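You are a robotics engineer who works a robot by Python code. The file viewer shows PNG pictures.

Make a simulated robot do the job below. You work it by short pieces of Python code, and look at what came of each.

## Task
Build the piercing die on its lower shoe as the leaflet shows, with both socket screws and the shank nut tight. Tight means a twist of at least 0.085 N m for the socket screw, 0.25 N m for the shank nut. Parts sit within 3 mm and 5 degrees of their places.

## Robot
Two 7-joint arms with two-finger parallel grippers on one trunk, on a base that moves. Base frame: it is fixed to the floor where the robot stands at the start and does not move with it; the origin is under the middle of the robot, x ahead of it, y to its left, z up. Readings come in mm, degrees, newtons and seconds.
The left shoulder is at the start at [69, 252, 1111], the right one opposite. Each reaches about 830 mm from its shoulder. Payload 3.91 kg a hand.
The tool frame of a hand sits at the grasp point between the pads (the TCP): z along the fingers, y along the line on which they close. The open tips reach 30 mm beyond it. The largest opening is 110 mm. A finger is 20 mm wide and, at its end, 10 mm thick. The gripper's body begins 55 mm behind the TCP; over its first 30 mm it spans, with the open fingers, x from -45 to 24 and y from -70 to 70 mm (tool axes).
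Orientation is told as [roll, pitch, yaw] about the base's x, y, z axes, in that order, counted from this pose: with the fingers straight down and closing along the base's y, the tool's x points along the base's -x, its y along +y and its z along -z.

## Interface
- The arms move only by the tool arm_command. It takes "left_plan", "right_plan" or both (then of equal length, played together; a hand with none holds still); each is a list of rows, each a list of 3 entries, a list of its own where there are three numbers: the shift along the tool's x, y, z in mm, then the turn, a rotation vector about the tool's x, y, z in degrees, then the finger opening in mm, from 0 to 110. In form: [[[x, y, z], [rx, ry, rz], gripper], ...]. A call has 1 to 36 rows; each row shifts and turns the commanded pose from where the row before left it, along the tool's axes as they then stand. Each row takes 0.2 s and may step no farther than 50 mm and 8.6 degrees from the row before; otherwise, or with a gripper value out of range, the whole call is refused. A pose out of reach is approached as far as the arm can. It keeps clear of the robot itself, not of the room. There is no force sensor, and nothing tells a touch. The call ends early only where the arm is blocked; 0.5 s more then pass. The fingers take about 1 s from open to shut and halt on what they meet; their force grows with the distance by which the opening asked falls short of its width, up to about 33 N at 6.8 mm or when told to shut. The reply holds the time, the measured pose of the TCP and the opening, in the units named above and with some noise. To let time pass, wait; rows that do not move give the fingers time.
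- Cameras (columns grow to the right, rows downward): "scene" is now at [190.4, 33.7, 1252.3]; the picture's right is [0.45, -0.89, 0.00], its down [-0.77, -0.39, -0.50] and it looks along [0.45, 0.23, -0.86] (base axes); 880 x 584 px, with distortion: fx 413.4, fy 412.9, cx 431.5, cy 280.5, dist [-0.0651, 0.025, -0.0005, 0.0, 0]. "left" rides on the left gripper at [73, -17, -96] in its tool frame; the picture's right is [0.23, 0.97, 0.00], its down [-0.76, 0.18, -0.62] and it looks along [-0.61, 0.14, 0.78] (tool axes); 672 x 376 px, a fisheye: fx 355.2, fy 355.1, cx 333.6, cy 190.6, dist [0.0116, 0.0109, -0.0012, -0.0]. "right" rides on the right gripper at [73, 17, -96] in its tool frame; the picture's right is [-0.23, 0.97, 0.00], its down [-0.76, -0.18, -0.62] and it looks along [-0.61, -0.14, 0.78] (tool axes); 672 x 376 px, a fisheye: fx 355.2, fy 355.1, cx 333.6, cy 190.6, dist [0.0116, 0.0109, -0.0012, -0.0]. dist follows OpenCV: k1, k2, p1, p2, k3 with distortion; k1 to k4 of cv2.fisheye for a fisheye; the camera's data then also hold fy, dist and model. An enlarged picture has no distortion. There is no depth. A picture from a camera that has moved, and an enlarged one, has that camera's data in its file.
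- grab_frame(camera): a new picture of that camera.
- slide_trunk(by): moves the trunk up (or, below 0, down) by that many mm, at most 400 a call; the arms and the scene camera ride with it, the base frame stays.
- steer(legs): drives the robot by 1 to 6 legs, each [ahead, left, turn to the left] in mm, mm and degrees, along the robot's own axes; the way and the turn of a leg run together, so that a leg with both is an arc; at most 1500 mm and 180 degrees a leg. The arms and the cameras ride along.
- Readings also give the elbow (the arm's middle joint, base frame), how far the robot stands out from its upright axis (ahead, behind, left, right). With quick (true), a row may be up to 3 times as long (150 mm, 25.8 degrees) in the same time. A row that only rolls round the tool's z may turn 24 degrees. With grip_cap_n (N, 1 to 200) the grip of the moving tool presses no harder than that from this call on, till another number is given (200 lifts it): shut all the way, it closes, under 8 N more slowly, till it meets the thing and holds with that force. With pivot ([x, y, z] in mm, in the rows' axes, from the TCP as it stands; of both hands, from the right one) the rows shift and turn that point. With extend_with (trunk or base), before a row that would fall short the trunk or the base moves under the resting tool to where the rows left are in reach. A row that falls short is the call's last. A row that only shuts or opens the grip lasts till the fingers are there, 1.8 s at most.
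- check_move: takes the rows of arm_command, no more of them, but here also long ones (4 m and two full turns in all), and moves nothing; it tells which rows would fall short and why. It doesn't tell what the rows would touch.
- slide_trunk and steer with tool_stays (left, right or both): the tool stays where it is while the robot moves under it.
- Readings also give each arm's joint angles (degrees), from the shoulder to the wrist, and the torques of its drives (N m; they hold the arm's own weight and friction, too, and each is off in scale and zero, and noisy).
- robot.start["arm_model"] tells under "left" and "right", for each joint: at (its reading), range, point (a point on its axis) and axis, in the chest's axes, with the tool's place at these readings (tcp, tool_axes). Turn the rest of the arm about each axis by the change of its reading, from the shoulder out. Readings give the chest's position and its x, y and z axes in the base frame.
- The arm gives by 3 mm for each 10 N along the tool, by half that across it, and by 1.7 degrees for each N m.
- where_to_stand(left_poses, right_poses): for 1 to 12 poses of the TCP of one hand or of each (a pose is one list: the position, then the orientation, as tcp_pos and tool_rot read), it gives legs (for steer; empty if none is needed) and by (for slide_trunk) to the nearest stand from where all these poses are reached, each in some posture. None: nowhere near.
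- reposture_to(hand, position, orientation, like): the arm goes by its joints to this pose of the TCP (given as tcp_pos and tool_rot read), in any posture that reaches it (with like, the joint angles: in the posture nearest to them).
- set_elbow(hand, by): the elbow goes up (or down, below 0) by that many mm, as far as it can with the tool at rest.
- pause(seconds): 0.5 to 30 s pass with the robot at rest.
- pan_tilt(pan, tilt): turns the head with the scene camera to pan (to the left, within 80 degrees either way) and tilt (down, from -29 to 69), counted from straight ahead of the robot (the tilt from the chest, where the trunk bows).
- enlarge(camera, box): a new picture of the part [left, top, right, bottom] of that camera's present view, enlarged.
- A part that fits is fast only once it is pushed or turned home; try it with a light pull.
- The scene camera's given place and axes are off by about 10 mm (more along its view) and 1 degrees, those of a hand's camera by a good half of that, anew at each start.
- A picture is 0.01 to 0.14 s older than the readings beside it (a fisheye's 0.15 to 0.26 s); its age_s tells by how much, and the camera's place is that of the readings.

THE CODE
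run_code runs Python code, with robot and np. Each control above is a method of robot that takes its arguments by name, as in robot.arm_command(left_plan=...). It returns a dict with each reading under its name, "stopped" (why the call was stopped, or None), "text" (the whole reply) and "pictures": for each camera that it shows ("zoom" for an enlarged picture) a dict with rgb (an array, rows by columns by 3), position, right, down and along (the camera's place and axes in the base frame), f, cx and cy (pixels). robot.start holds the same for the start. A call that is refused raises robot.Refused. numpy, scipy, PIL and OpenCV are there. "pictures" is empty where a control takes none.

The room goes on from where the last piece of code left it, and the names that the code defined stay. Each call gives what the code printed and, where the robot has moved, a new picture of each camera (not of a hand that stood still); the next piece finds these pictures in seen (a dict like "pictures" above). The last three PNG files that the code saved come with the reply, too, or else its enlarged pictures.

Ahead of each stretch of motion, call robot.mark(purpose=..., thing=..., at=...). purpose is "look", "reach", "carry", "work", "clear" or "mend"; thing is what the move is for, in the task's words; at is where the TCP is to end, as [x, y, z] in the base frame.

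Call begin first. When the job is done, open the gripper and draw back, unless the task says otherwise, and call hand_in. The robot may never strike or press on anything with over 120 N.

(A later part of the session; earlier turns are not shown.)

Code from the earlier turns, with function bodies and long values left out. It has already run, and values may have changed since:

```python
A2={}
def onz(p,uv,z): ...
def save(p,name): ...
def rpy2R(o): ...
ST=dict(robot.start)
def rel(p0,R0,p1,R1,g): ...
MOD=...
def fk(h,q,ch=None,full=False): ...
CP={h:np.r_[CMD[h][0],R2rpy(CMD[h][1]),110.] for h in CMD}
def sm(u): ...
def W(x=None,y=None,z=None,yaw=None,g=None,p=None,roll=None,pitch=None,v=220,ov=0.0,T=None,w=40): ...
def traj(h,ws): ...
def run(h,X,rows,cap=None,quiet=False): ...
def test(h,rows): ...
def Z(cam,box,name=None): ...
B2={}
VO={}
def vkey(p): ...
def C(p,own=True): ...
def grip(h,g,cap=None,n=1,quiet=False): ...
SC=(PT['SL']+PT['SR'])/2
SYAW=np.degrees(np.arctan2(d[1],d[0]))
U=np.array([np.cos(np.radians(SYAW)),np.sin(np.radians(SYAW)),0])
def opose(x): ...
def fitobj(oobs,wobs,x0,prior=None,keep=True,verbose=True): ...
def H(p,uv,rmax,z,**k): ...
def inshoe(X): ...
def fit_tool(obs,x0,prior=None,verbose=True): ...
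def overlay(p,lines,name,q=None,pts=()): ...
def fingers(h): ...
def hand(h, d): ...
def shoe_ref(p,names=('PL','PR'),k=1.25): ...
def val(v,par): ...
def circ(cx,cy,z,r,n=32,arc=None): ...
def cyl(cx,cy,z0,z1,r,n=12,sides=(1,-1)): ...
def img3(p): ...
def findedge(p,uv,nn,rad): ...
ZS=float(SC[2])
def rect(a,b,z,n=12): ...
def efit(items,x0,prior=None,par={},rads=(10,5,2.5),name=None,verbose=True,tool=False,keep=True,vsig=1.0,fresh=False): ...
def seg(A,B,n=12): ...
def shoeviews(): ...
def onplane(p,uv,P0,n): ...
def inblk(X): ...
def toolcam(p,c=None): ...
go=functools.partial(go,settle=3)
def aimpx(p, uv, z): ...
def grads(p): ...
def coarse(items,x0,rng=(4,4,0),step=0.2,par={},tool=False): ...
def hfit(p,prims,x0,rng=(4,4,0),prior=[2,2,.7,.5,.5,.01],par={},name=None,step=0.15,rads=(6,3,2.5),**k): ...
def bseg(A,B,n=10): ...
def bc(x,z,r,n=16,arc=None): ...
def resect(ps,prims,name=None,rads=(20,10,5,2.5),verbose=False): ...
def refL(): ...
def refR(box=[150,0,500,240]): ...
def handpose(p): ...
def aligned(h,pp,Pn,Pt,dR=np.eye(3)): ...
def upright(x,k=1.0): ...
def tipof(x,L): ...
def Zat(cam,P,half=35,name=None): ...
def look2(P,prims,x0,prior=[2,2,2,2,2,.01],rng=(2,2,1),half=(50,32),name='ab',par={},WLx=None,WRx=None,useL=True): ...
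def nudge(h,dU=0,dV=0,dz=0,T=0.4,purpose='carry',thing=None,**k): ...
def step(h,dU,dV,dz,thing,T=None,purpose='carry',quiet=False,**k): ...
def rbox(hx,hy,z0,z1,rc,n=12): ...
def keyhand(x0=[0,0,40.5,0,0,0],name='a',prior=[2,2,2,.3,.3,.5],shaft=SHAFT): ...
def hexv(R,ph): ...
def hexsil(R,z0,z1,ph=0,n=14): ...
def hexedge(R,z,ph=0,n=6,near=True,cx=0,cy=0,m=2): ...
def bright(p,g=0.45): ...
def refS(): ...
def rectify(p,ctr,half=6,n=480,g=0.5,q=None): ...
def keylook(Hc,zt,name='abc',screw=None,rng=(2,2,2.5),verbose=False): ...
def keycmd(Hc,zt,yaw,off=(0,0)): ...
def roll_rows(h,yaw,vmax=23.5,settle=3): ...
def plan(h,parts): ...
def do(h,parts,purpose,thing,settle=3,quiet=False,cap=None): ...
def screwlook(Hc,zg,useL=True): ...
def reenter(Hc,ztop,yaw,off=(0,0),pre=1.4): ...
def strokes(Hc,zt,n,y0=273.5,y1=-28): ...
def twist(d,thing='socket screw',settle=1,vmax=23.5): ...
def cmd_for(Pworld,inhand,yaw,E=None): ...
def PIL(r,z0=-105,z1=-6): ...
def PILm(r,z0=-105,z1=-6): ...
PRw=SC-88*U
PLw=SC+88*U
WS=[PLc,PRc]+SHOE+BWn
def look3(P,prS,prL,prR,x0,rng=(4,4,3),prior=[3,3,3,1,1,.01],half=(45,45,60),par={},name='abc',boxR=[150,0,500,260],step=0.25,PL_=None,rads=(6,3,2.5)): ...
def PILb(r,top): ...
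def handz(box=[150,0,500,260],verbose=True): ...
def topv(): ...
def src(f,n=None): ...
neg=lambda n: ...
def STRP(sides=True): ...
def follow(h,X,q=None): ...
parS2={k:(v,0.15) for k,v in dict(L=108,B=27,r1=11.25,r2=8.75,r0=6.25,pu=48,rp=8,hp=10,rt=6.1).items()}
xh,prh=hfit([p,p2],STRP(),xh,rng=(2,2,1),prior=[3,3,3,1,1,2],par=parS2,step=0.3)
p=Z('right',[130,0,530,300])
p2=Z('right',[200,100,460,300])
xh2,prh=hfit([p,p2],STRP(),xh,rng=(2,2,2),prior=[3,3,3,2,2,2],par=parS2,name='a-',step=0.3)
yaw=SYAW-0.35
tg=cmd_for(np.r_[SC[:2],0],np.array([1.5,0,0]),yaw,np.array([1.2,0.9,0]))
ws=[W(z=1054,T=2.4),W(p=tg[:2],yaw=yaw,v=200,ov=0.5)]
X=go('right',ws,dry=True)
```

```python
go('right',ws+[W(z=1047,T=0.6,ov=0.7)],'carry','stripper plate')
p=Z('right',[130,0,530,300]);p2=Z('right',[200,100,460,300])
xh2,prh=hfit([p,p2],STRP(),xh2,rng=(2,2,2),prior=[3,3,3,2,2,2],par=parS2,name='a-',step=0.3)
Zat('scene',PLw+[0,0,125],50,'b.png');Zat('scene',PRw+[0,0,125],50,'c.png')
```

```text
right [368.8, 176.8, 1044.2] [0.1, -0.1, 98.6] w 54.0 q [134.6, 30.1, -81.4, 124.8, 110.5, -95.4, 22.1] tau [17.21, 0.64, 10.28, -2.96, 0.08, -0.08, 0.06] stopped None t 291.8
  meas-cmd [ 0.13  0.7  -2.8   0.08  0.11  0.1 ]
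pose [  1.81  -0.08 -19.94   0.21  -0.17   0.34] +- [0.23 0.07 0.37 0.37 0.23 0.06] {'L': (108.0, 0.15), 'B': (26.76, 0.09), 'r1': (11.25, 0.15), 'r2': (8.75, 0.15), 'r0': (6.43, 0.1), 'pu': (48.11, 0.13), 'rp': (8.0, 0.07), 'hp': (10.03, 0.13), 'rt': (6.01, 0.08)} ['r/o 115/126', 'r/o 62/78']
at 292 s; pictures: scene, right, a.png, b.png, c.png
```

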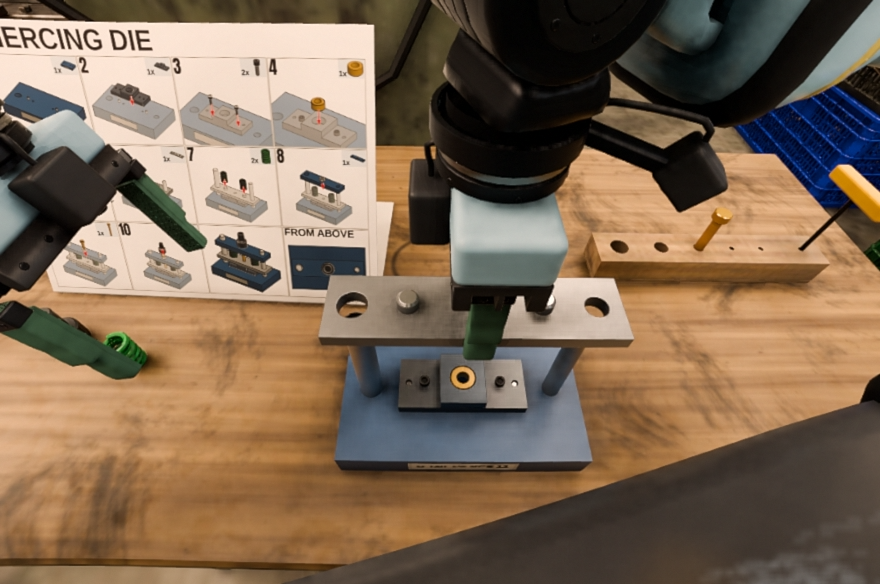

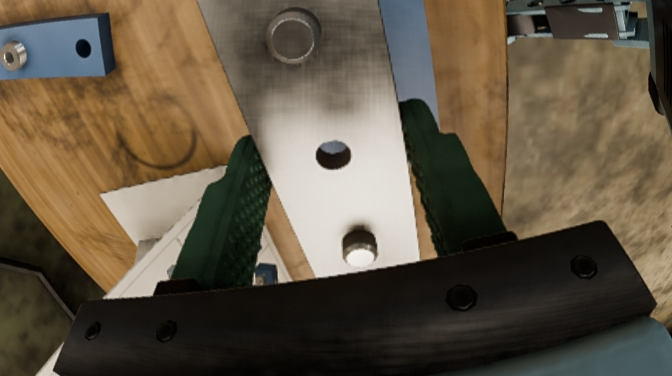

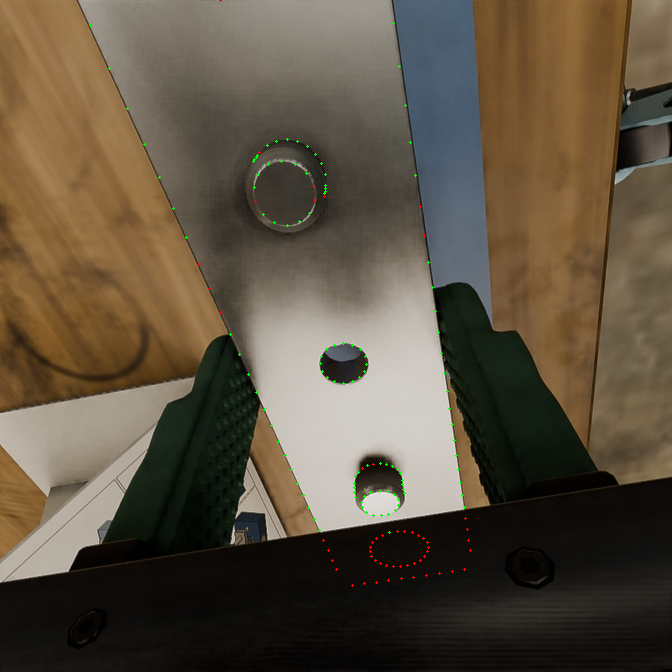

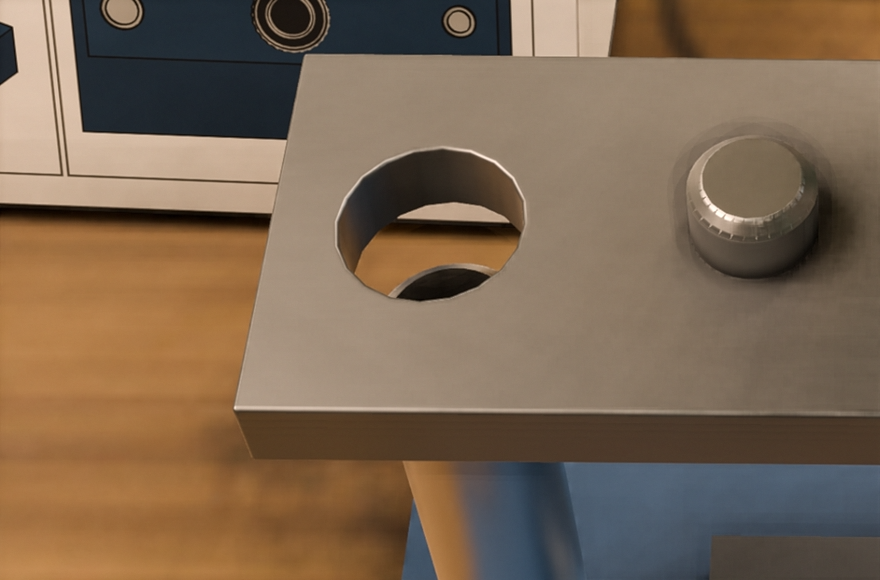

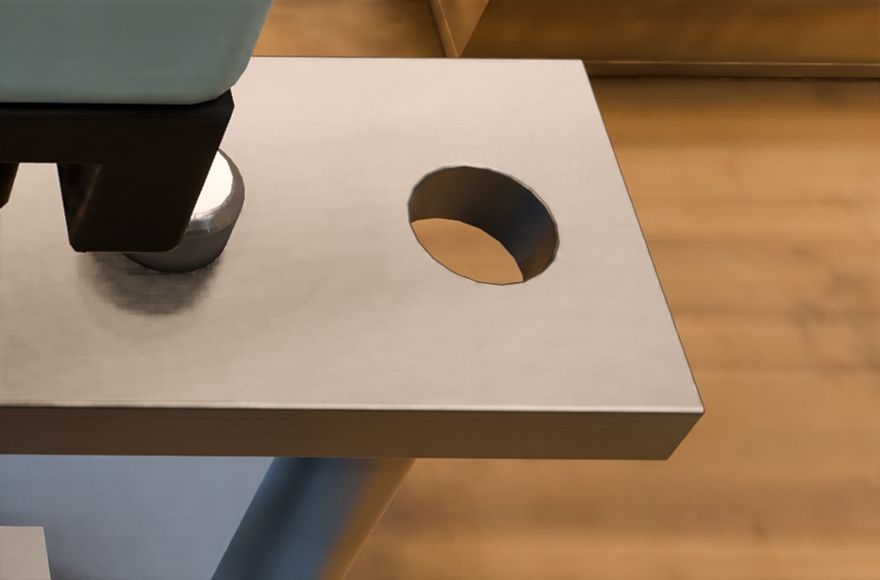

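```python
parS3={k:(v,0.08) for k,v in dict(L=108,B=27,r1=11.3,r2=8.8,r0=6.35,pu=48,rp=8,hp=10,rt=6.05,th=12).items()}
botS=[seg(('L','B',neg('th')),(neg('L'),'B',neg('th')),30)]
def lookplate(z0,prims,par,name='ab',prior=[3,3,1,.6,.6,1]):
    Sw,_=refS()
    qa=Zat('scene',np.r_[SC[:2],z0]+65*U,60);qb=Zat('scene',np.r_[SC[:2],z0]-65*U,60)
    it=[(qa,'o',prims),(qb,'o',prims)]
    x=coarse(it,np.r_[SC[:2],z0,0,0,SYAW],(3,3,0),0.2,par)
    x,pr=efit(it+[(Sw,'w',WS)],x,prior=prior,par=par,rads=(10,6,3,2.5),name=name+'-')
    t,R=opose(x);print('  holes',inshoe(t+R@[88,0,0]),inshoe(t+R@[-88,0,0]));return x
x=lookplate(1044.8-19.8,STRP()+botS,parS3)
```

```text
pose [ 369.9   177.77 1025.68   -0.32   -0.13   98.97] +- [0.23 0.19 0.31 0.27 0.14 0.1 ] {'L': (108.01, 0.07), 'B': (26.98, 0.07), 'r1': (11.31, 0.06), 'r2': (8.82, 0.07), 'r0': (6.35, 0.07), 'pu': (48.03, 0.06), 'rp': (8.0, 0.05), 'hp': (10.0, 0.07), 'rt': (6.05, 0.06), 'th': (11.98, 0.08)} ['s/o 75/99', 's/o 58/83', 's/w 168/193']
  in shoe frame [ -0.75   0.14 139.59] dyaw 0.12  views [('s', array([-0.21,  0.08,  0.31, -0.02, -0.01, -0.04]))]
  holes [ 87.25  -0.04 139.78] [-88.75   0.33 139.4 ]
at 292 s; pictures: a.png, b.png
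```

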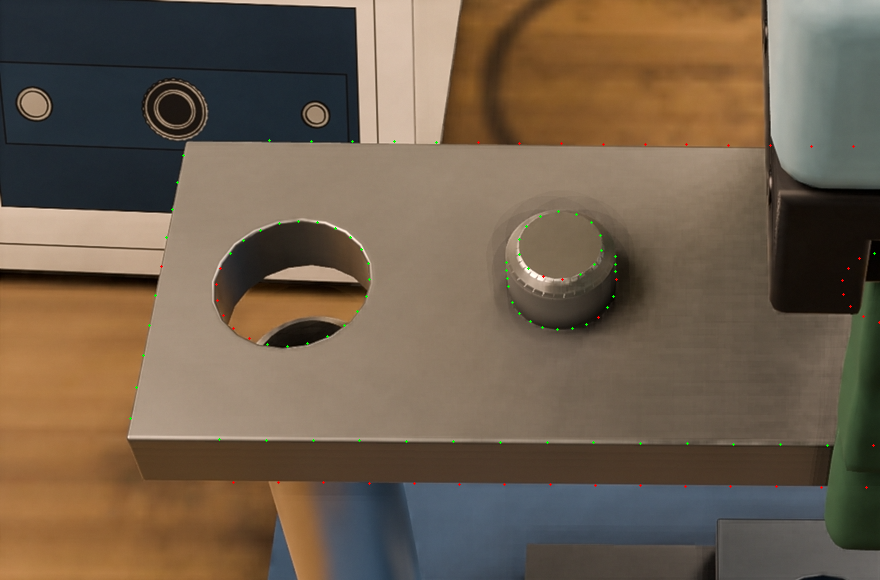

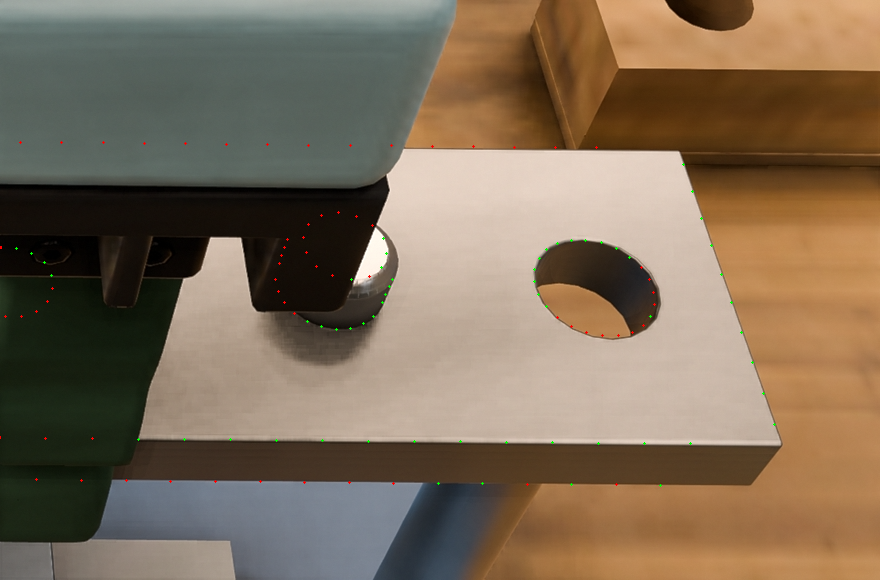

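```python
step('right',0.9,-0.45,-17,'stripper plate',T=1.2)
x=lookplate(1025.7-17,STRP()+botS,parS3)
p=Z('right',[130,0,530,300]);p2=Z('right',[200,100,460,300])
xh2,prh=hfit([p,p2],STRP(),xh2,rng=(2,2,2),prior=[3,3,3,2,2,2],par=parS2,step=0.3)
```

```text
right [369.8, 176.7, 1027.2] [0.1, -0.1, 98.6] w 54.0 q [132.8, 30.1, -82.7, 125.9, 108.0, -94.3, 22.6] tau [17.18, 0.56, 10.36, -2.37, 0.07, -0.09, 0.08] stopped None t 293.9
  meas-cmd [ 1.72 -0.22 -2.8   0.08  0.11  0.1 ]
pose [ 369.8   178.62 1008.91   -0.35   -0.17   98.96] +- [0.22 0.18 0.31 0.26 0.14 0.1 ] {'L': (107.99, 0.07), 'B': (26.97, 0.06), 'r1': (11.3, 0.06), 'r2': (8.82, 0.06), 'r0': (6.36, 0.07), 'pu': (48.03, 0.06), 'rp': (8.01, 0.06), 'hp': (9.99, 0.08), 'rt': (6.03, 0.06), 'th': (11.98, 0.08)} ['s/o 81/105', 's/o 67/82', 's/w 167/191']
  in shoe frame [  0.1    0.17 122.81] dyaw 0.11  views [('s', array([-0.22,  0.05,  0.17, -0.02, -0.01, -0.03]))]
  holes [ 88.1   -0.   123.07] [-87.9    0.35 122.56]
pose [  1.85  -0.09 -20.24  -0.19  -0.12   0.33] +- [0.23 0.07 0.38 0.37 0.21 0.06] {'L': (108.0, 0.15), 'B': (26.8, 0.09), 'r1': (11.25, 0.15), 'r2': (8.75, 0.15), 'r0': (6.4, 0.1), 'pu': (48.09, 0.13), 'rp': (8.0, 0.07), 'hp': (10.05, 0.13), 'rt': (6.1, 0.09)} ['r/o 114/127', 'r/o 57/74']
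at 294 s; pictures: scene, right, a.png, b.png
```

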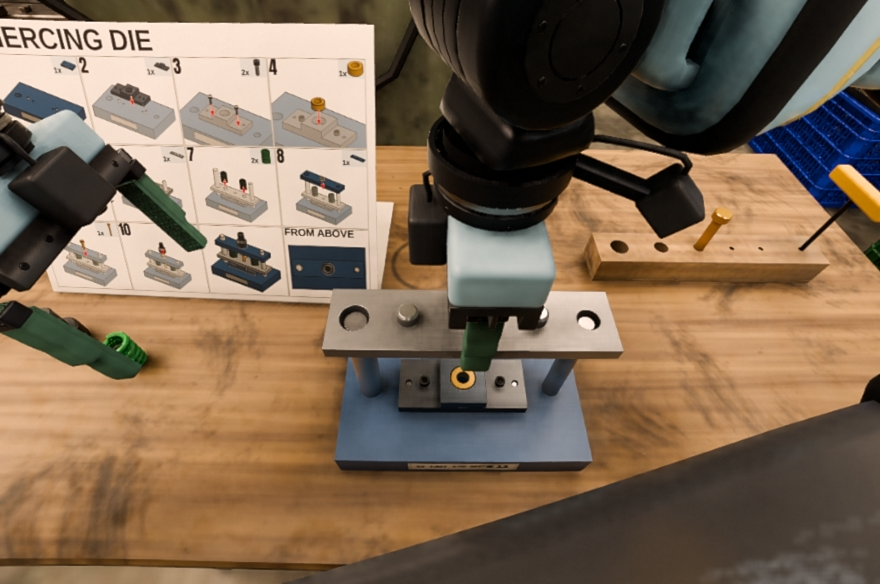

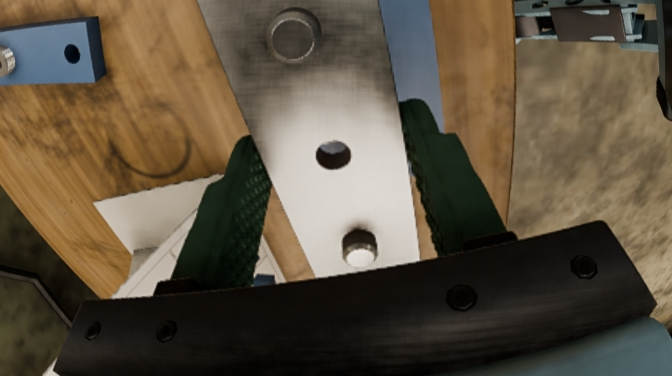

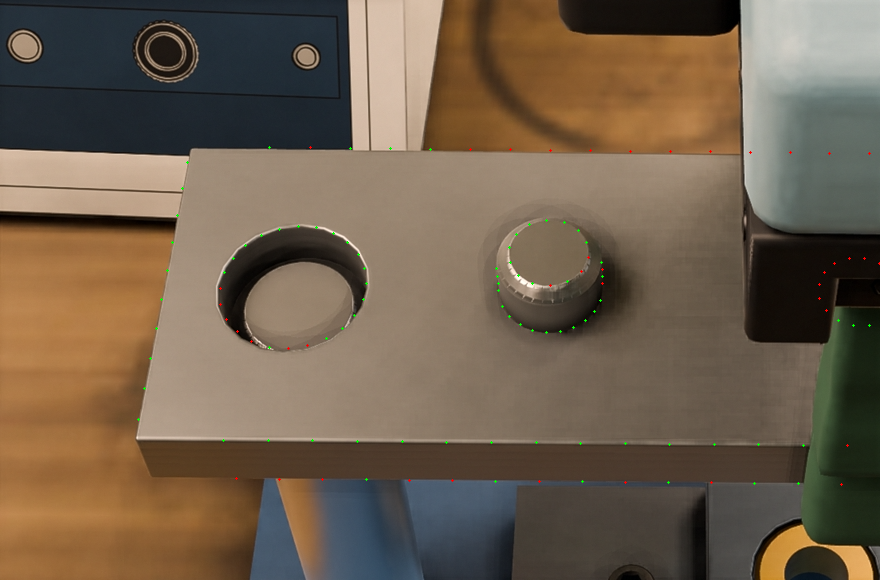

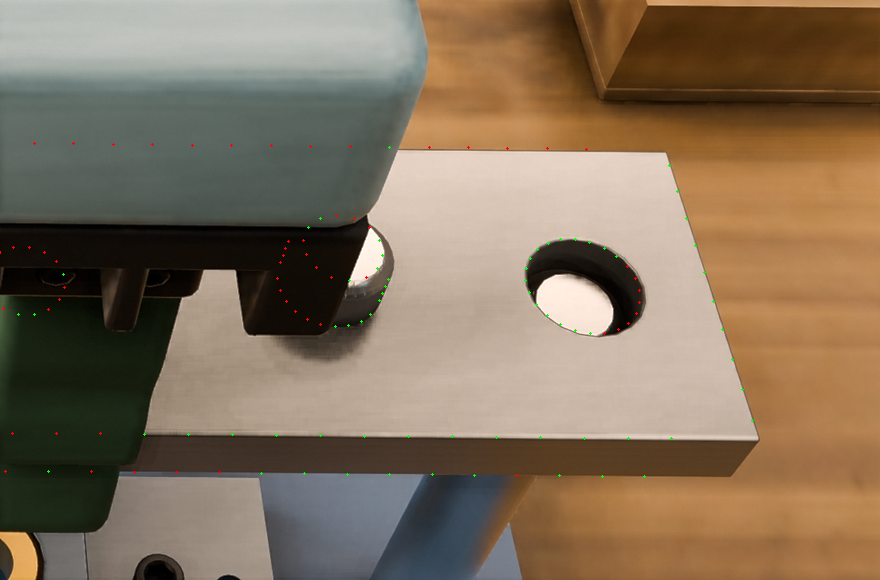

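```python
step('right',0,-0.2,-89.5,'stripper plate',T=2.8)
def lookplate(z0,prims,par,name='ab',prior=[3,3,1,.6,.6,1],rz=0,ref=None):
    Sw,_=refS()
    qa=Zat('scene',np.r_[SC[:2],z0]+65*U,55);qb=Zat('scene',np.r_[SC[:2],z0]-65*U,55)
    it=[(qa,'o',prims),(qb,'o',prims)]
    x=coarse(it,np.r_[SC[:2],z0,0,0,SYAW],(2,2,rz),0.25,par)
    x,pr=efit(it+[(Sw,'w',WS)],x,prior=prior,par=par,rads=(10,6,3,2.5),name=name+'-')
    t,R=opose(x);print('  holes',inshoe(t+R@[88,0,0]),inshoe(t+R@[-88,0,0]));return x
x=lookplate(ZS+36,STRP()+botS,parS3,rz=3,prior=[1,1,3,1,1,1])
p=Z('right',[130,0,530,300]);p2=Z('right',[200,100,460,300])
xh2,prh=hfit([p,p2],STRP(),xh2,rng=(2,2,2),prior=[3,3,3,2,2,2],par=parS2,step=0.3)
```

```text
right [368.2, 177.0, 941.0] [0.1, 0.0, 98.5] w 54.0 q [123.3, 30.4, -91.3, 129.4, 93.7, -88.3, 24.3] tau [16.21, -0.33, 9.59, 0.38, 0.36, 0.04, 0.04] stopped None t 297.6
  meas-cmd [ 0.31  0.11  0.5  -0.01  0.1   0.  ]
pose [369.31 178.17 920.88   0.42  -0.23  98.88] +- [0.19 0.15 0.41 0.34 0.21 0.11] {'L': (108.02, 0.07), 'B': (26.93, 0.07), 'r1': (11.31, 0.07), 'r2': (8.82, 0.07), 'r0': (6.35, 0.08), 'pu': (48.02, 0.06), 'rp': (8.01, 0.06), 'hp': (10.0, 0.08), 'rt': (6.06, 0.06), 'th': (11.98, 0.08)} ['s/o 78/95', 's/o 63/74', 's/w 85/132']
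  in shoe frame [-0.27 -0.38 34.79] dyaw 0.04  views [('s', array([-0.11,  0.07,  0.14, -0.01, -0.01, -0.  ]))]
  holes [87.73 -0.44 35.14] [-88.27  -0.32  34.45]
pose [  1.91  -0.1  -19.96   0.22  -0.11   0.33] +- [0.23 0.07 0.38 0.35 0.2  0.06] {'L': (108.0, 0.15), 'B': (26.76, 0.1), 'r1': (11.25, 0.15), 'r2': (8.75, 0.15), 'r0': (6.42, 0.1), 'pu': (48.11, 0.13), 'rp': (7.99, 0.07), 'hp': (10.03, 0.13), 'rt': (6.07, 0.09)} ['r/o 111/122', 'r/o 58/78']
at 298 s; pictures: scene, right, a.png, b.png
```

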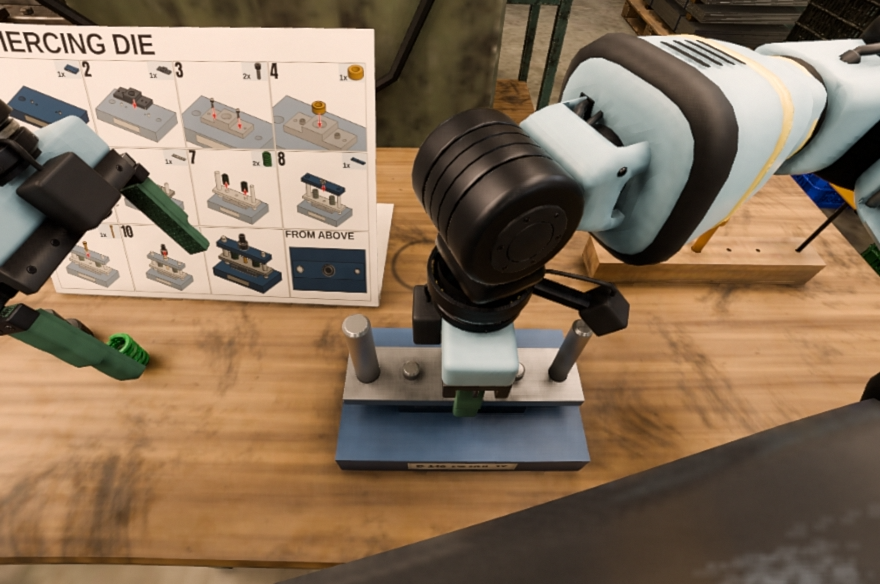

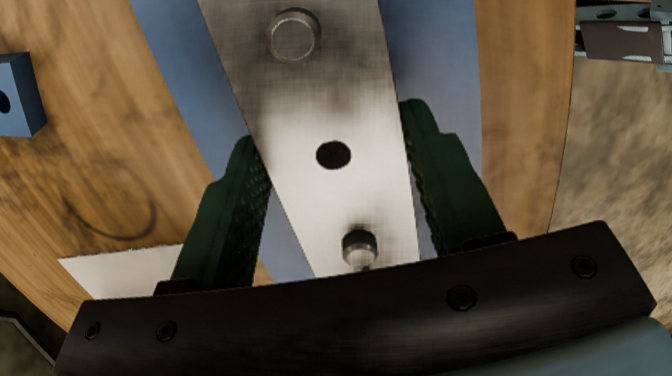

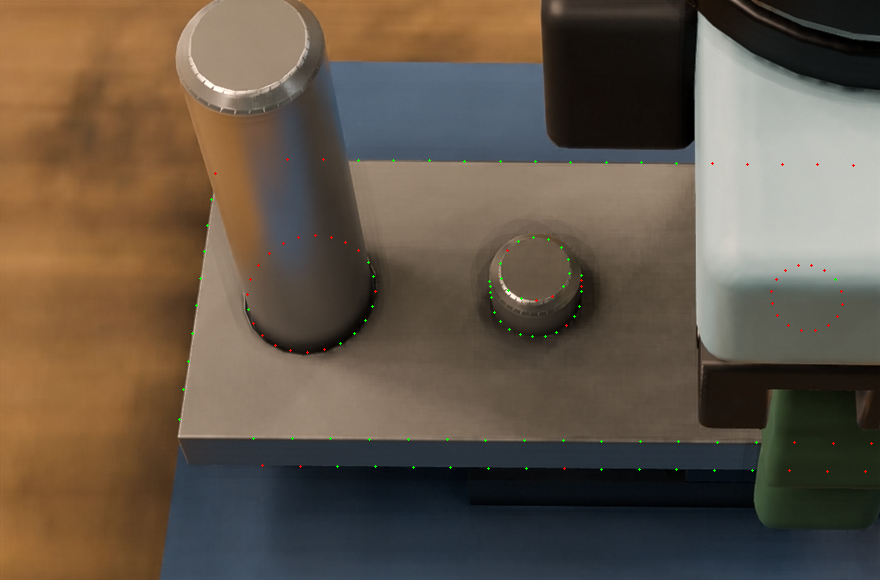

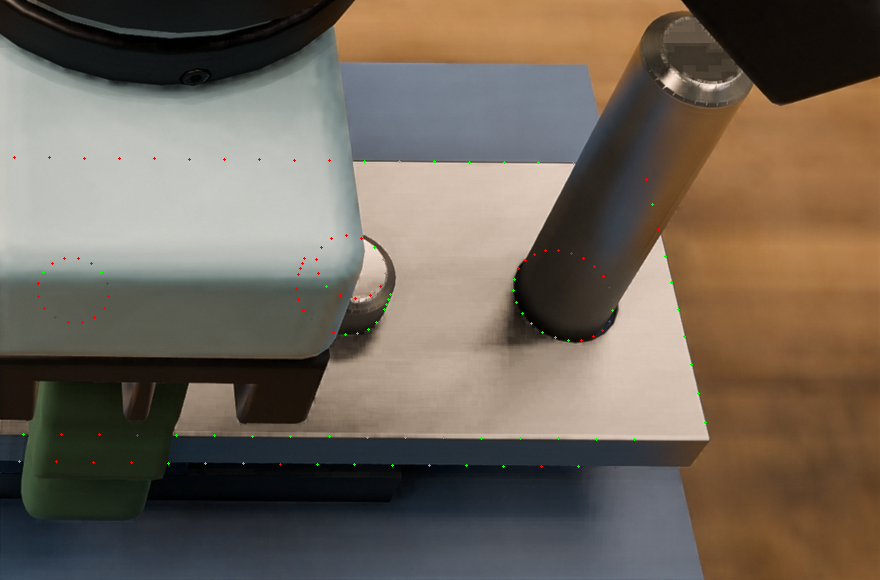

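```python
for nm in ('A1','A2','A3','B1','B2','B3'):
    if nm in globals() and isinstance(globals()[nm],dict): print(nm,list(globals()[nm]))
q=Zat('scene',[353,545,870],40,'a.png')
save(B2['Lnut'],'b.png')
for yaw in (98.85,115,130,147):
    for tilt in (12,16,20,25):
        ws=[W(z=1052,g=70),W(p=[313,-179],z=960,yaw=yaw,pitch=-tilt,v=280),W(z=900)]
        X,rows=traj('right',ws);t=test('right',rows)
        print(yaw,tilt,(rpy2R(X[-1,3:6])[:,2]).round(2),t[:150])
```

```text
A1 ['l1', 'l2', 'l3', 'shoe', 'nut', 'upper', 'rack', 'l4']
A2 ['shoe', 'block', 'spr', 'upper', 'rack', 'key', 'strip']
A3 ['shoe', 'block', 'rack', 'nut', 'upper']
B1 ['legs']
B2 ['block', 'rack', 'shoe', 'Lnut', 'Lshoe']
B3 ['shoe', 'block', 'Rb']
98.85 12 [-0.03  0.21 -0.98] right hand would fall short: row 9, 10, 11, 12, 13, 14, 15, 16, 17, 18, 19 (row 9: joint 4 at its end (1 is at the shoulder); short by 6.0 mm and 0.0 
98.85 16 [-0.04  0.27 -0.96] right hand would fall short: row 9, 10, 11, 12, 13, 14, 15, 16, 17, 18, 19 (row 9: joint 4 at its end (1 is at the shoulder); short by 7.0 mm and 0.0 
98.85 20 [-0.05  0.34 -0.94] right hand would fall short: row 9, 10, 11, 12, 13, 14, 15, 16, 17, 18, 19 (row 9: joint 4 at its end (1 is at the shoulder); short by 10.0 mm and 1.0
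98.85 25 [-0.07  0.42 -0.91] right hand would fall short: row 9, 10, 11, 12, 13, 14, 15, 16, 17, 18, 19 (row 9: joint 4 at its end (1 is at the shoulder); short by 12.0 mm and 1.0
115 12 [-0.09  0.19 -0.98] right hand would fall short: row 9, 10, 11, 12, 13, 14, 15, 16, 17, 18, 19 (row 9: joint 4 at its end (1 is at the shoulder); short by 5.0 mm and 0.0 
115 16 [-0.12  0.25 -0.96] right hand would fall short: row 9, 10, 11, 12, 13, 14, 15, 16, 17, 18, 19 (row 9: joint 4 at its end (1 is at the shoulder); short by 7.0 mm and 0.0 
115 20 [-0.14  0.31 -0.94] right hand would fall short: row 9, 10, 11, 12, 13, 14, 15, 16, 17, 18, 19 (row 9: joint 4 at its end (1 is at the shoulder); short by 8.0 mm and 1.0 
115 25 [-0.18  0.38 -0.91] right hand would fall short: row 9, 10, 11, 12, 13, 14, 15, 16, 17, 18, 19 (row 9: joint 4 at its end (1 is at the shoulder); short by 11.0 mm and 1.0
130 12 [-0.13  0.16 -0.98] right hand would fall short: row 9, 10, 11, 12, 13, 14, 15, 16, 17, 18, 19 (row 9: joint 4 at its end (1 is at the shoulder); short by 4.0 mm and 0.0 
130 16 [-0.18  0.21 -0.96] right hand would fall short: row 9, 10, 11, 12, 13, 14, 15, 16, 17, 18, 19 (row 9: joint 4 at its end (1 is at the shoulder); short by 6.0 mm and 1.0 
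130 20 [-0.22  0.26 -0.94] right hand would fall short: row 9, 10, 11, 12, 13, 14, 15, 16, 17, 18, 19 (row 9: joint 4 at its end (1 is at the shoulder); short by 7.0 mm and 1.0 
130 25 [-0.27  0.32 -0.91] right hand would fall short: row 9, 10, 11, 12, 13, 14, 15, 16, 17, 18, 19 (row 9: joint 4 at its end (1 is at the shoulder); short by 9.0 mm and 1.0 
147 12 [-0.17  0.11 -0.98] right hand would fall short: row 10, 11, 12, 13, 14, 15, 16, 17, 18, 19 (row 10: joint 4 at its end (1 is at the shoulder); short by 49.0 mm and 6.0 d
147 16 [-0.23  0.15 -0.96] right hand would fall short: row 9, 10, 11, 12, 13, 14, 15, 16, 17, 18, 19 (row 9: joint 4 at its end (1 is at the shoulder); short by 4.0 mm and 0.0 
147 20 [-0.29  0.19 -0.94] right hand would fall short: row 9, 10, 11, 12, 13, 14, 15, 16, 17, 18, 19 (row 9: joint 4 at its end (1 is at the shoulder); short by 6.0 mm and 1.0 
147 25 [-0.35  0.23 -0.91] right hand would fall short: row 9, 10, 11, 12, 13, 14, 15, 16, 17, 18, 19 (row 9: joint 4 at its end (1 is at the shoulder); short by 8.0 mm and 1.0
at 298 s; pictures: scene, a.png, b.png
```

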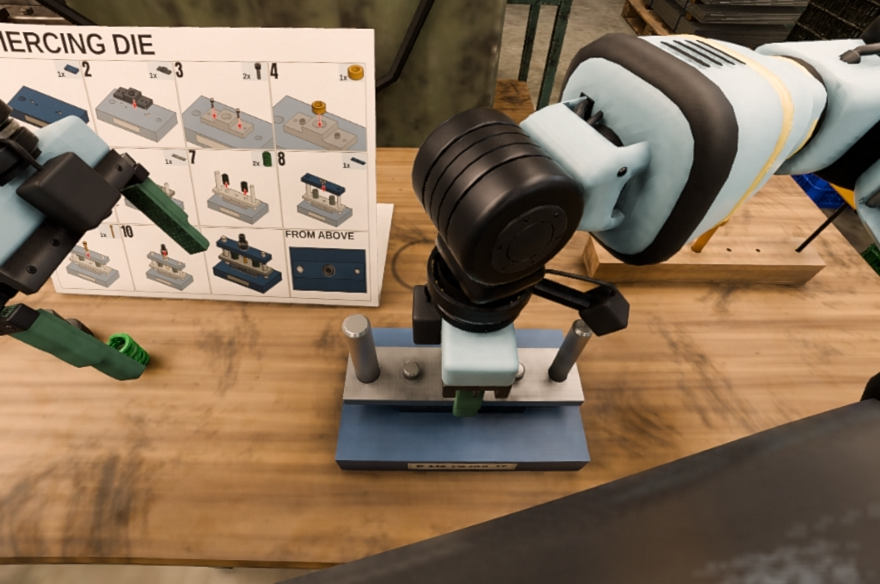

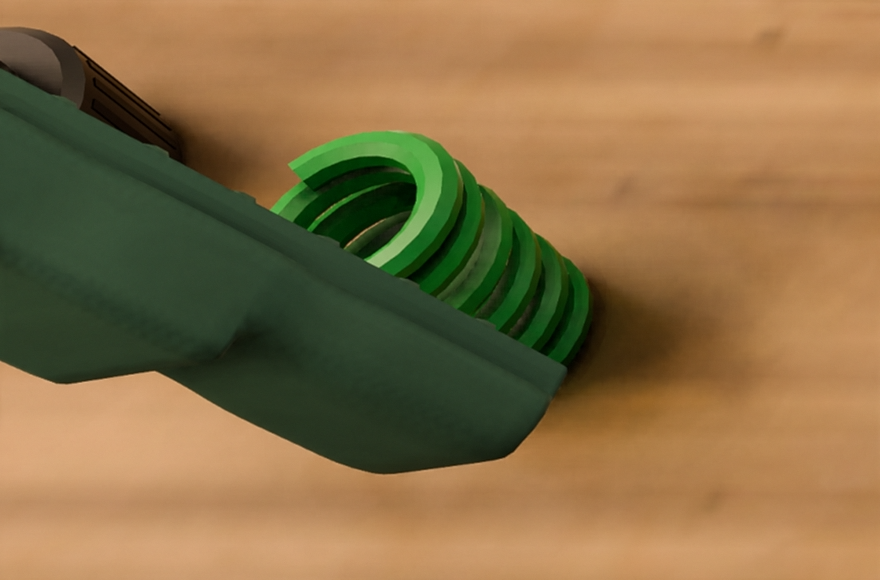

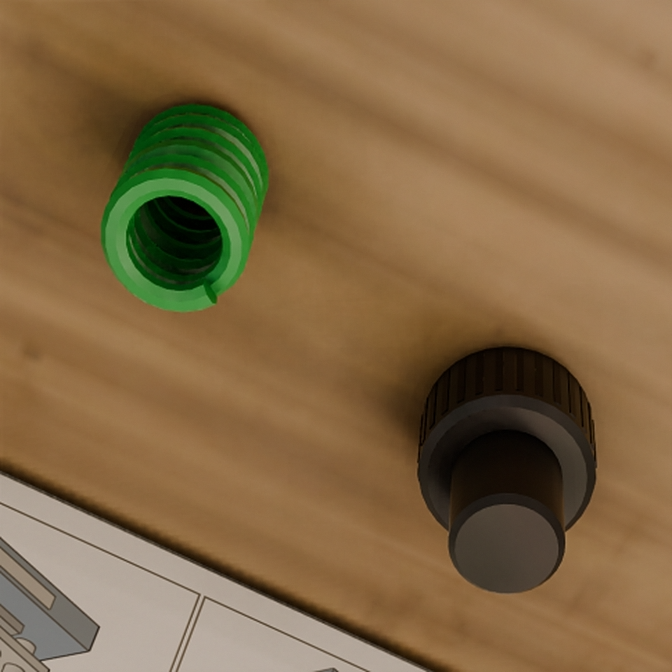

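```python
save(A2['spr'],'a.png')
print(fk('right',ST['right_joint angles'],None,True)[2].round(),MOD['right']['rg'])
for yaw in (98.85,115,130,147):
    for tilt in (8,12,16,20,25):
        ws=[W(z=1052,g=70),W(p=[450,0],v=280),W(p=[340,-200],z=990,yaw=yaw,pitch=-tilt,v=280,ov=0.5),W(p=[310,-177],z=905)]
        X,rows=traj('right',ws);t=test('right',rows)
        print(yaw,tilt,len(rows),t[:170])
```

```text
[[ 149.  -27. 1114.]
 [ 178.  -91. 1114.]
 [ 277. -102. 1120.]
 [ 511.  -99. 1137.]
 [ 483.   -0. 1136.]
 [ 370.  175. 1130.]
 [ 370.  175. 1075.]] [[ -66.  170.]
 [ -23.  147.]
 [-147.  147.]
 [   2.  144.]
 [-164.  164.]
 [-115.  115.]
 [-172.  172.]]
98.85 8 22 right hand would fall short: row 13, 14, 15, 16, 17, 19, 20, 21, 22 (row 13: joint 4 at its end (1 is at the shoulder); short by 21.0 mm and 1.0 degrees; the last pose is
98.85 12 22 right hand would fall short: row 13, 14, 15, 16, 17, 19, 20, 21, 22 (row 13: joint 4 at its end (1 is at the shoulder); short by 21.0 mm and 1.0 degrees; the last pose is
98.85 16 22 right hand would fall short: row 13, 14, 15, 16, 17, 19, 20, 21, 22 (row 13: joint 4 at its end (1 is at the shoulder); short by 19.0 mm and 1.0 degrees; the last pose is
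98.85 20 22 right hand would fall short: row 13, 14, 15, 16, 17, 19, 20, 21, 22 (row 13: joint 4 at its end (1 is at the shoulder); short by 17.0 mm and 1.0 degrees; the last pose is
98.85 25 22 right hand would fall short: row 13, 14, 15, 16, 19, 20, 21, 22 (row 13: joint 4 at its end (1 is at the shoulder); short by 12.0 mm and 1.0 degrees; the last pose is in 
115 8 22 right hand would fall short: row 13, 14, 15, 16, 17, 19, 20, 21, 22 (row 13: joint 4 at its end (1 is at the shoulder); short by 19.0 mm and 1.0 degrees; the last pose is
115 12 22 right hand would fall short: row 13, 14, 15, 16, 17, 19, 20, 21, 22 (row 13: joint 4 at its end (1 is at the shoulder); short by 17.0 mm and 1.0 degrees; the last pose is
115 16 22 right hand would fall short: row 13, 14, 15, 16, 17, 19, 20, 21, 22 (row 13: joint 4 at its end (1 is at the shoulder); short by 12.0 mm and 1.0 degrees; the last pose is
115 20 22 right hand would fall short: row 13, 14, 15, 16, 18, 19, 20, 21, 22 (row 13: joint 4 at its end (1 is at the shoulder); short by 9.0 mm and 1.0 degrees; the last pose is 
115 25 22 right hand would fall short: row 14, 15, 19, 20, 21, 22 (row 14: joint 4 at its end (1 is at the shoulder); short by 42.0 mm and 5.0 degrees; the last pose is in reach wi
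130 8 22 right hand would fall short: row 13, 14, 15, 16, 17, 19, 20, 21, 22 (row 13: joint 4 at its end (1 is at the shoulder); short by 17.0 mm and 2.0 degrees; the last pose is
130 12 22 right hand would fall short: row 13, 14, 15, 16, 17, 19, 20, 21, 22 (row 13: joint 4 at its end (1 is at the shoulder); short by 12.0 mm and 1.0 degrees; the last pose is
130 16 22 right hand would fall short: row 13, 14, 15, 16, 17, 19, 20, 21, 22 (row 13: joint 4 at its end (1 is at the shoulder); short by 8.0 mm and 1.0 degrees; the last pose is 
130 20 22 right hand would fall short: row 14, 15, 16, 19, 20, 21, 22 (row 14: joint 4 at its end (1 is at the shoulder); short by 39.0 mm and 6.0 degrees; the last pose is in reac
130 25 22 right hand would fall short: row 21, 22 (row 21: joint 4 at its end (1 is at the shoulder); short by 28.0 mm and 0.0 degrees; the last pose is in reach with the trunk mov
147 8 23 right hand would fall short: row 13, 14, 15, 16, 17, 18, 20, 21, 22, 23 (row 13: joint 4 at its end (1 is at the shoulder); short by 9.0 mm and 2.0 degrees; the last pose
147 12 23 right hand would fall short: row 14, 15, 16, 17, 18, 20, 21, 22, 23 (row 14: joint 4 at its end (1 is at the shoulder); short by 33.0 mm and 7.0 degrees; the last pose is
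147 16 23 right hand would fall short: row 14, 15, 16, 17, 18, 20, 21, 22, 23 (row 14: joint 4 at its end (1 is at the shoulder); short by 22.0 mm and 5.0 degrees; the last pose is
147 20 23 right hand would fall short: row 15, 21, 22, 23 (row 15: joint 4 at its end (1 is at the shoulder); short by 31.0 mm and 7.0 degrees; the last pose is in reach with the t
147 25 24 right hand would fall short: row 23, 24 (row 23: joint 4 at its end (1 is at the shoulder); short by 24.0 mm and 0.0 degrees; the last pose is in reach with the trunk mov
at 298 s; pictures: scene, a.png
```

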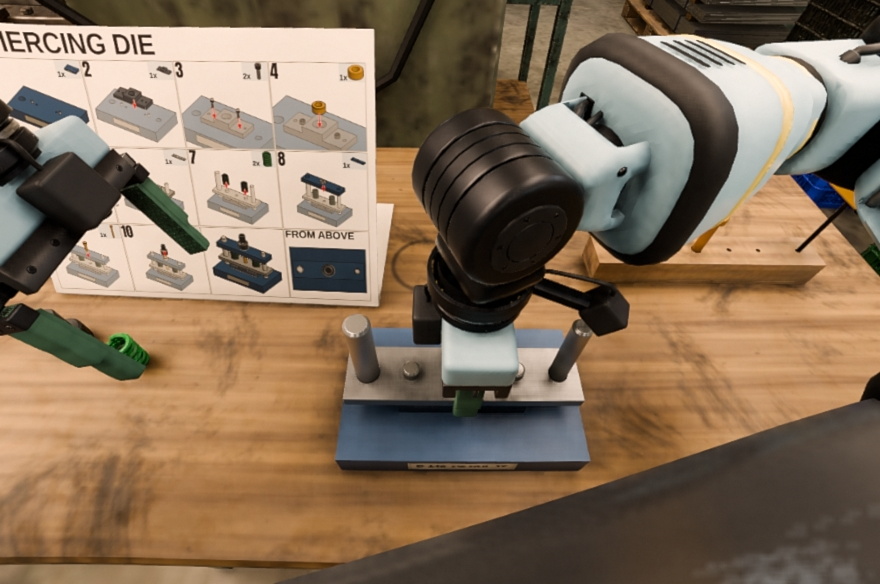

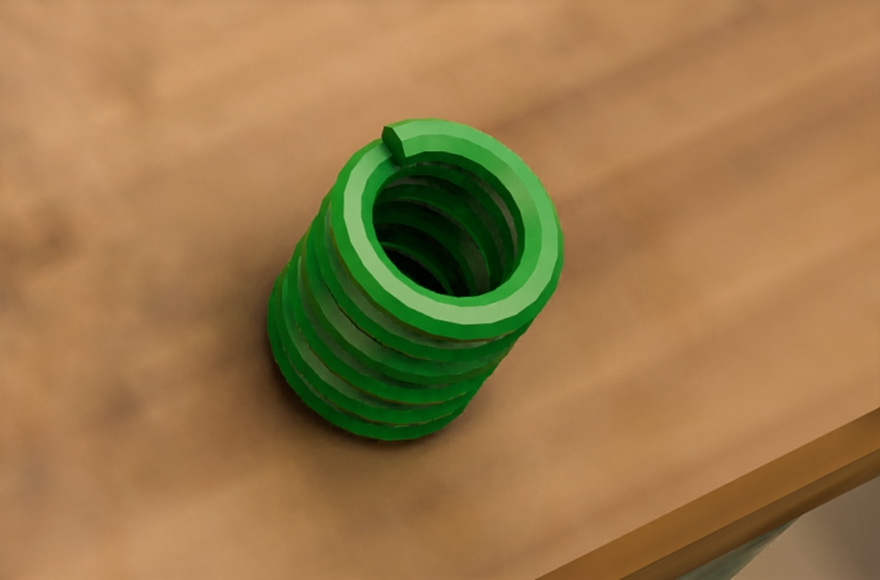

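```python
def SPR(n=1):
    return [circ(0,0,0,'ro',24,arc=(95,265)),circ(0,0,0,'ri',24),cyl(0,0,lambda p:-p['h']+3,-2,'ro',12),circ(0,0,lambda p:-p['h']+2,'ro',14,arc=(-70,70))]
q=A2['spr'];print(vkey(q) in VO)
print(onz(C(q),np.array([[447,227]],float),890),onz(C(q),np.array([[372,343]],float),852))
ws=[W(z=1052,g=70),W(p=[470,0],v=280),W(p=[350,-210],z=990,yaw=147,pitch=-25,v=280,ov=0.5),W(p=[310,-177],z=905)]
X,rows=traj('right',ws);print(test('right',rows))
for q_,P,ok in follow('right',X)[-8:]: print(ok,q_.round(),P[3].round(),P[5].round(),np.linalg.norm(P[5]-P[1]).round())
print(robot.where_to_stand(right_poses=[[310,-177,905,0,0,98.85],[310,-177,960,0,0,98.85],[377,131,975,0,0,98.85],[377,131,1050,0,0,98.85],[670,123,882,0,0,-12]])['text'])
```

```text
True
[[ 313.42 -178.96  890.  ]] [[ 312.58 -178.33  852.  ]]
right hand would fall short: row 23, 24 (row 23: joint 4 at its end (1 is at the shoulder); short by 17.0 mm and 0.0 degrees; the last pose is in reach with the trunk moved by 50.0 mm; with extend_with the robot looks for a place from which the rows are in reach)
True [ 126.  116.  -81.  138.  122. -103.  -88.] [ 195. -425. 1104.] [ 420. -226. 1175.] 284.0
True [ 126.  119.  -82.  137.  122. -105.  -95.] [ 180. -425. 1101.] [ 419. -241. 1168.] 289.0
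True [ 126.  120.  -83.  137.  122. -107.  -99.] [ 171. -425. 1100.] [ 418. -251. 1164.] 293.0
True [ 126.  121.  -84.  137.  122. -107. -101.] [ 168. -425. 1099.] [ 417. -254. 1162.] 294.0
True [ 125.  122.  -86.  139.  120. -105. -101.] [ 162. -425. 1098.] [ 411. -249. 1149.] 284.0
True [ 124.  124.  -92.  143.  115. -100. -101.] [ 152. -424. 1097.] [ 397. -237. 1119.] 263.0
False [ 123.  125.  -98.  143.  109.  -94. -101.] [ 146. -423. 1098.] [ 392. -238. 1088.] 261.0
False [ 122.  125. -101.  143.  106.  -92. -101.] [ 144. -423. 1098.] [ 390. -238. 1074.] 261.0
legs: [[75.0, 225.0, 0.0]]
by: -100.0
at 298 s; pictures: scene
```

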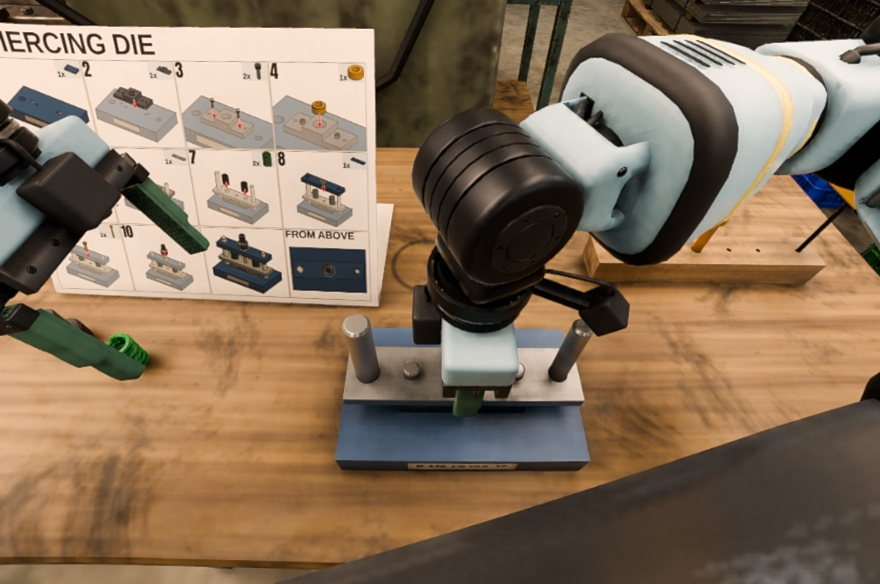

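```python
parP=dict(ro=(13,1),ri=(8.5,1),h=(40,4))
xp,prP=efit([(A2['spr'],'o',SPR())],[313.4,-179,890,0,0,0],prior=[3,3,.3,.1,.1,.01],par=parP,rads=(20,10,6,4),name='a',keep=False)
TL=34
def tcp_for(Pg,yaw,pitch,d=12): return np.array(Pg,float)-d*rpy2R([0,pitch,yaw])[:,2]
Ph=tcp_for([313,-179,880+45],-33,TL);print(Ph)
ws=[W(z=1054,T=1.3),W(p=[470,10],T=2.4,ov=0.25),W(yaw=-33,pitch=TL,g=56,T=4.6,ov=1.0),W(p=Ph[:2]+[50,-30],z=1000,T=2.4,ov=0.62/0.62*0.0)]
def seq(h,items):
    """items: (t0,T,dict of absolute targets); deltas overlap smoothly"""
    cur=CP[h].copy();segs=[];idx=dict(x=0,y=1,z=2,roll=3,pitch=4,yaw=5,g=6)
    for t0,T,d in items:
        nx=cur.copy()
        for k,v in d.items():
            if k=='p': nx[:len(v)]=v
            else: nx[idx[k]]=v
        segs.append((t0,T,nx-cur));cur=nx
    tend=max(a+b for a,b,_ in segs);n=int(np.ceil(tend/0.2-1e-6))
    while True:
        ts=np.linspace(0,tend,n+1);X=CP[h]+sum(np.outer(sm((ts-t0)/T),d) for t0,T,d in segs)
        rows=[rel(X[i,:3],rpy2R(X[i,3:6]),X[i+1,:3],rpy2R(X[i+1,3:6]),np.clip(X[i+1,6],0,110)) for i in range(n)]
        if all(np.linalg.norm(r[0])<=49.5 and np.linalg.norm(r[1])<=8.5 for r in rows): return X[1:],rows
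        n+=1
def gos(h,items,purpose=None,thing=None,settle=3,dry=False,quiet=False,cap=None):
    X,rows=seq(h,items)
    if settle: X=np.r_[X,np.tile(X[-1],(settle,1))];rows=rows+[[[0,0,0],[0,0,0],rows[-1][2]]]*settle
    t=test(h,rows)
    if dry or 'every row' not in t:
        print(len(rows),'rows:',t)
        if dry: return X
        raise RuntimeError('not in reach')
    robot.mark(purpose=purpose,thing=thing,at=[float(v) for v in X[-1,:3]]);return run(h,X,rows,cap,quiet)
keep=CP['right'].copy()
its=[(0,0.5,dict(g=70)),(0.5,1.4,dict(z=1054)),(1.6,2.4,dict(p=[445,-20])),(1.6,4.8,dict(yaw=-33,pitch=TL,g=54)),(2.8,3.0,dict(p=Ph[:2])),(3.6,2.8,dict(z=Ph[2]))]
X=gos('right',its,dry=True)
for x,(q_,P,ok) in list(zip(X,follow('right',X)))[::2]: print(x.round(),ok,q_.round(),P[3].round(),P[5].round(),np.linalg.norm(P[5]-P[1]).round())
```

```text
pose [ 313.54 -179.68  890.01   -0.      0.      0.  ] +- [1.01 1.06 0.3  0.1  0.1  0.01] {'ro': (14.45, 0.06), 'ri': (9.63, 0.1), 'h': (36.94, 0.38)} ['s/o 61/83']
  in shoe frame [-345.28 -110.52    3.92] dyaw -98.85  views [('s', array([-0.03,  0.05,  0.03, -0.01, -0.01,  0.01]))]
[ 318.63 -182.65  934.95]
37 rows: every row is in reach
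[368. 177. 940.   0.   0.  98.  22.] True [123.  30. -91. 129.  94. -88.  25.] [ 511.  -97. 1138.] [ 368.  177. 1131.] 329.0
[368. 177. 941.   0.   0.  98.  70.] True [123.  30. -91. 129.  94. -88.  25.] [ 511.  -97. 1138.] [ 368.  177. 1131.] 329.0
[368. 177. 966.   0.   0.  98.  70.] True [126.  30. -89. 129.  98. -90.  24.] [ 510.  -97. 1152.] [ 368.  177. 1156.] 331.0
[ 368.  177. 1012.    0.    0.   98.   70.] True [130.  30. -84. 127. 105. -93.  23.] [ 506.  -98. 1178.] [ 368.  177. 1202.] 340.0
[ 368.  176. 1048.    0.    0.   98.   70.] True [134.  30. -81. 125. 110. -96.  23.] [ 501.  -99. 1197.] [ 368.  176. 1238.] 351.0
[ 375.  159. 1054.    0.    1.   95.   70.] True [135.  33. -81. 126. 112. -97.  24.] [ 500. -117. 1200.] [ 375.  161. 1244.] 346.0
[ 389.  122. 1054.    0.    3.   89.   69.] True [135.  39. -81. 128. 113. -99.  27.] [ 495. -156. 1197.] [ 389.  131. 1244.] 333.0
[ 408.   75. 1054.    0.    5.   79.   68.] True [ 136.   48.  -82.  130.  115. -102.   31.] [ 483. -204. 1191.] [ 411.   92. 1243.] 324.0
[ 420.   22. 1054.    0.    9.   66.   66.] True [ 137.   57.  -84.  132.  117. -106.   36.] [ 461. -254. 1182.] [ 432.   48. 1242.] 317.0
[ 419.  -31. 1054.    0.   12.   51.   64.] True [ 139.   67.  -86.  133.  121. -110.   44.] [ 432. -300. 1170.] [ 445.    1. 1240.] 310.0
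[ 404.  -72. 1049.    0.   16.   35.   62.] True [ 140.   76.  -87.  135.  125. -112.   56.] [ 400. -337. 1155.] [ 448.  -42. 1232.] 299.0
[ 380. -104. 1035.    0.   21.   19.   60.] True [ 139.   85.  -89.  139.  127. -112.   67.] [ 361. -370. 1135.] [ 443.  -82. 1213.] 284.0
[ 356. -135. 1014.    0.   25.    3.   58.] True [ 138.   97.  -91.  141.  127. -112.   74.] [ 305. -400. 1110.] [ 435. -130. 1187.] 270.0
[ 336. -161.  989.    0.   28.  -10.   57.] True [ 135.  108.  -93.  142.  125. -110.   77.] [ 243. -418. 1090.] [ 424. -176. 1157.] 264.0
[ 323. -178.  965.    0.   31.  -21.   55.] True [ 133.  117.  -96.  142.  122. -108.   78.] [ 194. -423. 1079.] [ 414. -212. 1128.] 266.0
[ 319. -183.  947.    0.   33.  -29.   55.] True [ 132.  121. -100.  141.  119. -105.   79.] [ 169. -423. 1075.] [ 409. -232. 1106.] 271.0
[ 319. -183.  936.    0.   34.  -33.   54.] True [ 131.  123. -102.  140.  118. -102.   79.] [ 160. -422. 1074.] [ 408. -240. 1094.] 275.0
[ 319. -183.  935.    0.   34.  -33.   54.] True [ 131.  123. -102.  140.  118. -102.   80.] [ 159. -422. 1074.] [ 408. -241. 1093.] 275.0
[ 319. -183.  935.    0.   34.  -33.   54.] True [ 131.  123. -102.  140.  118. -102.   80.] [ 159. -422. 1074.] [ 408. -241. 1093.] 275.0
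at 298 s; pictures: scene, a.png
```

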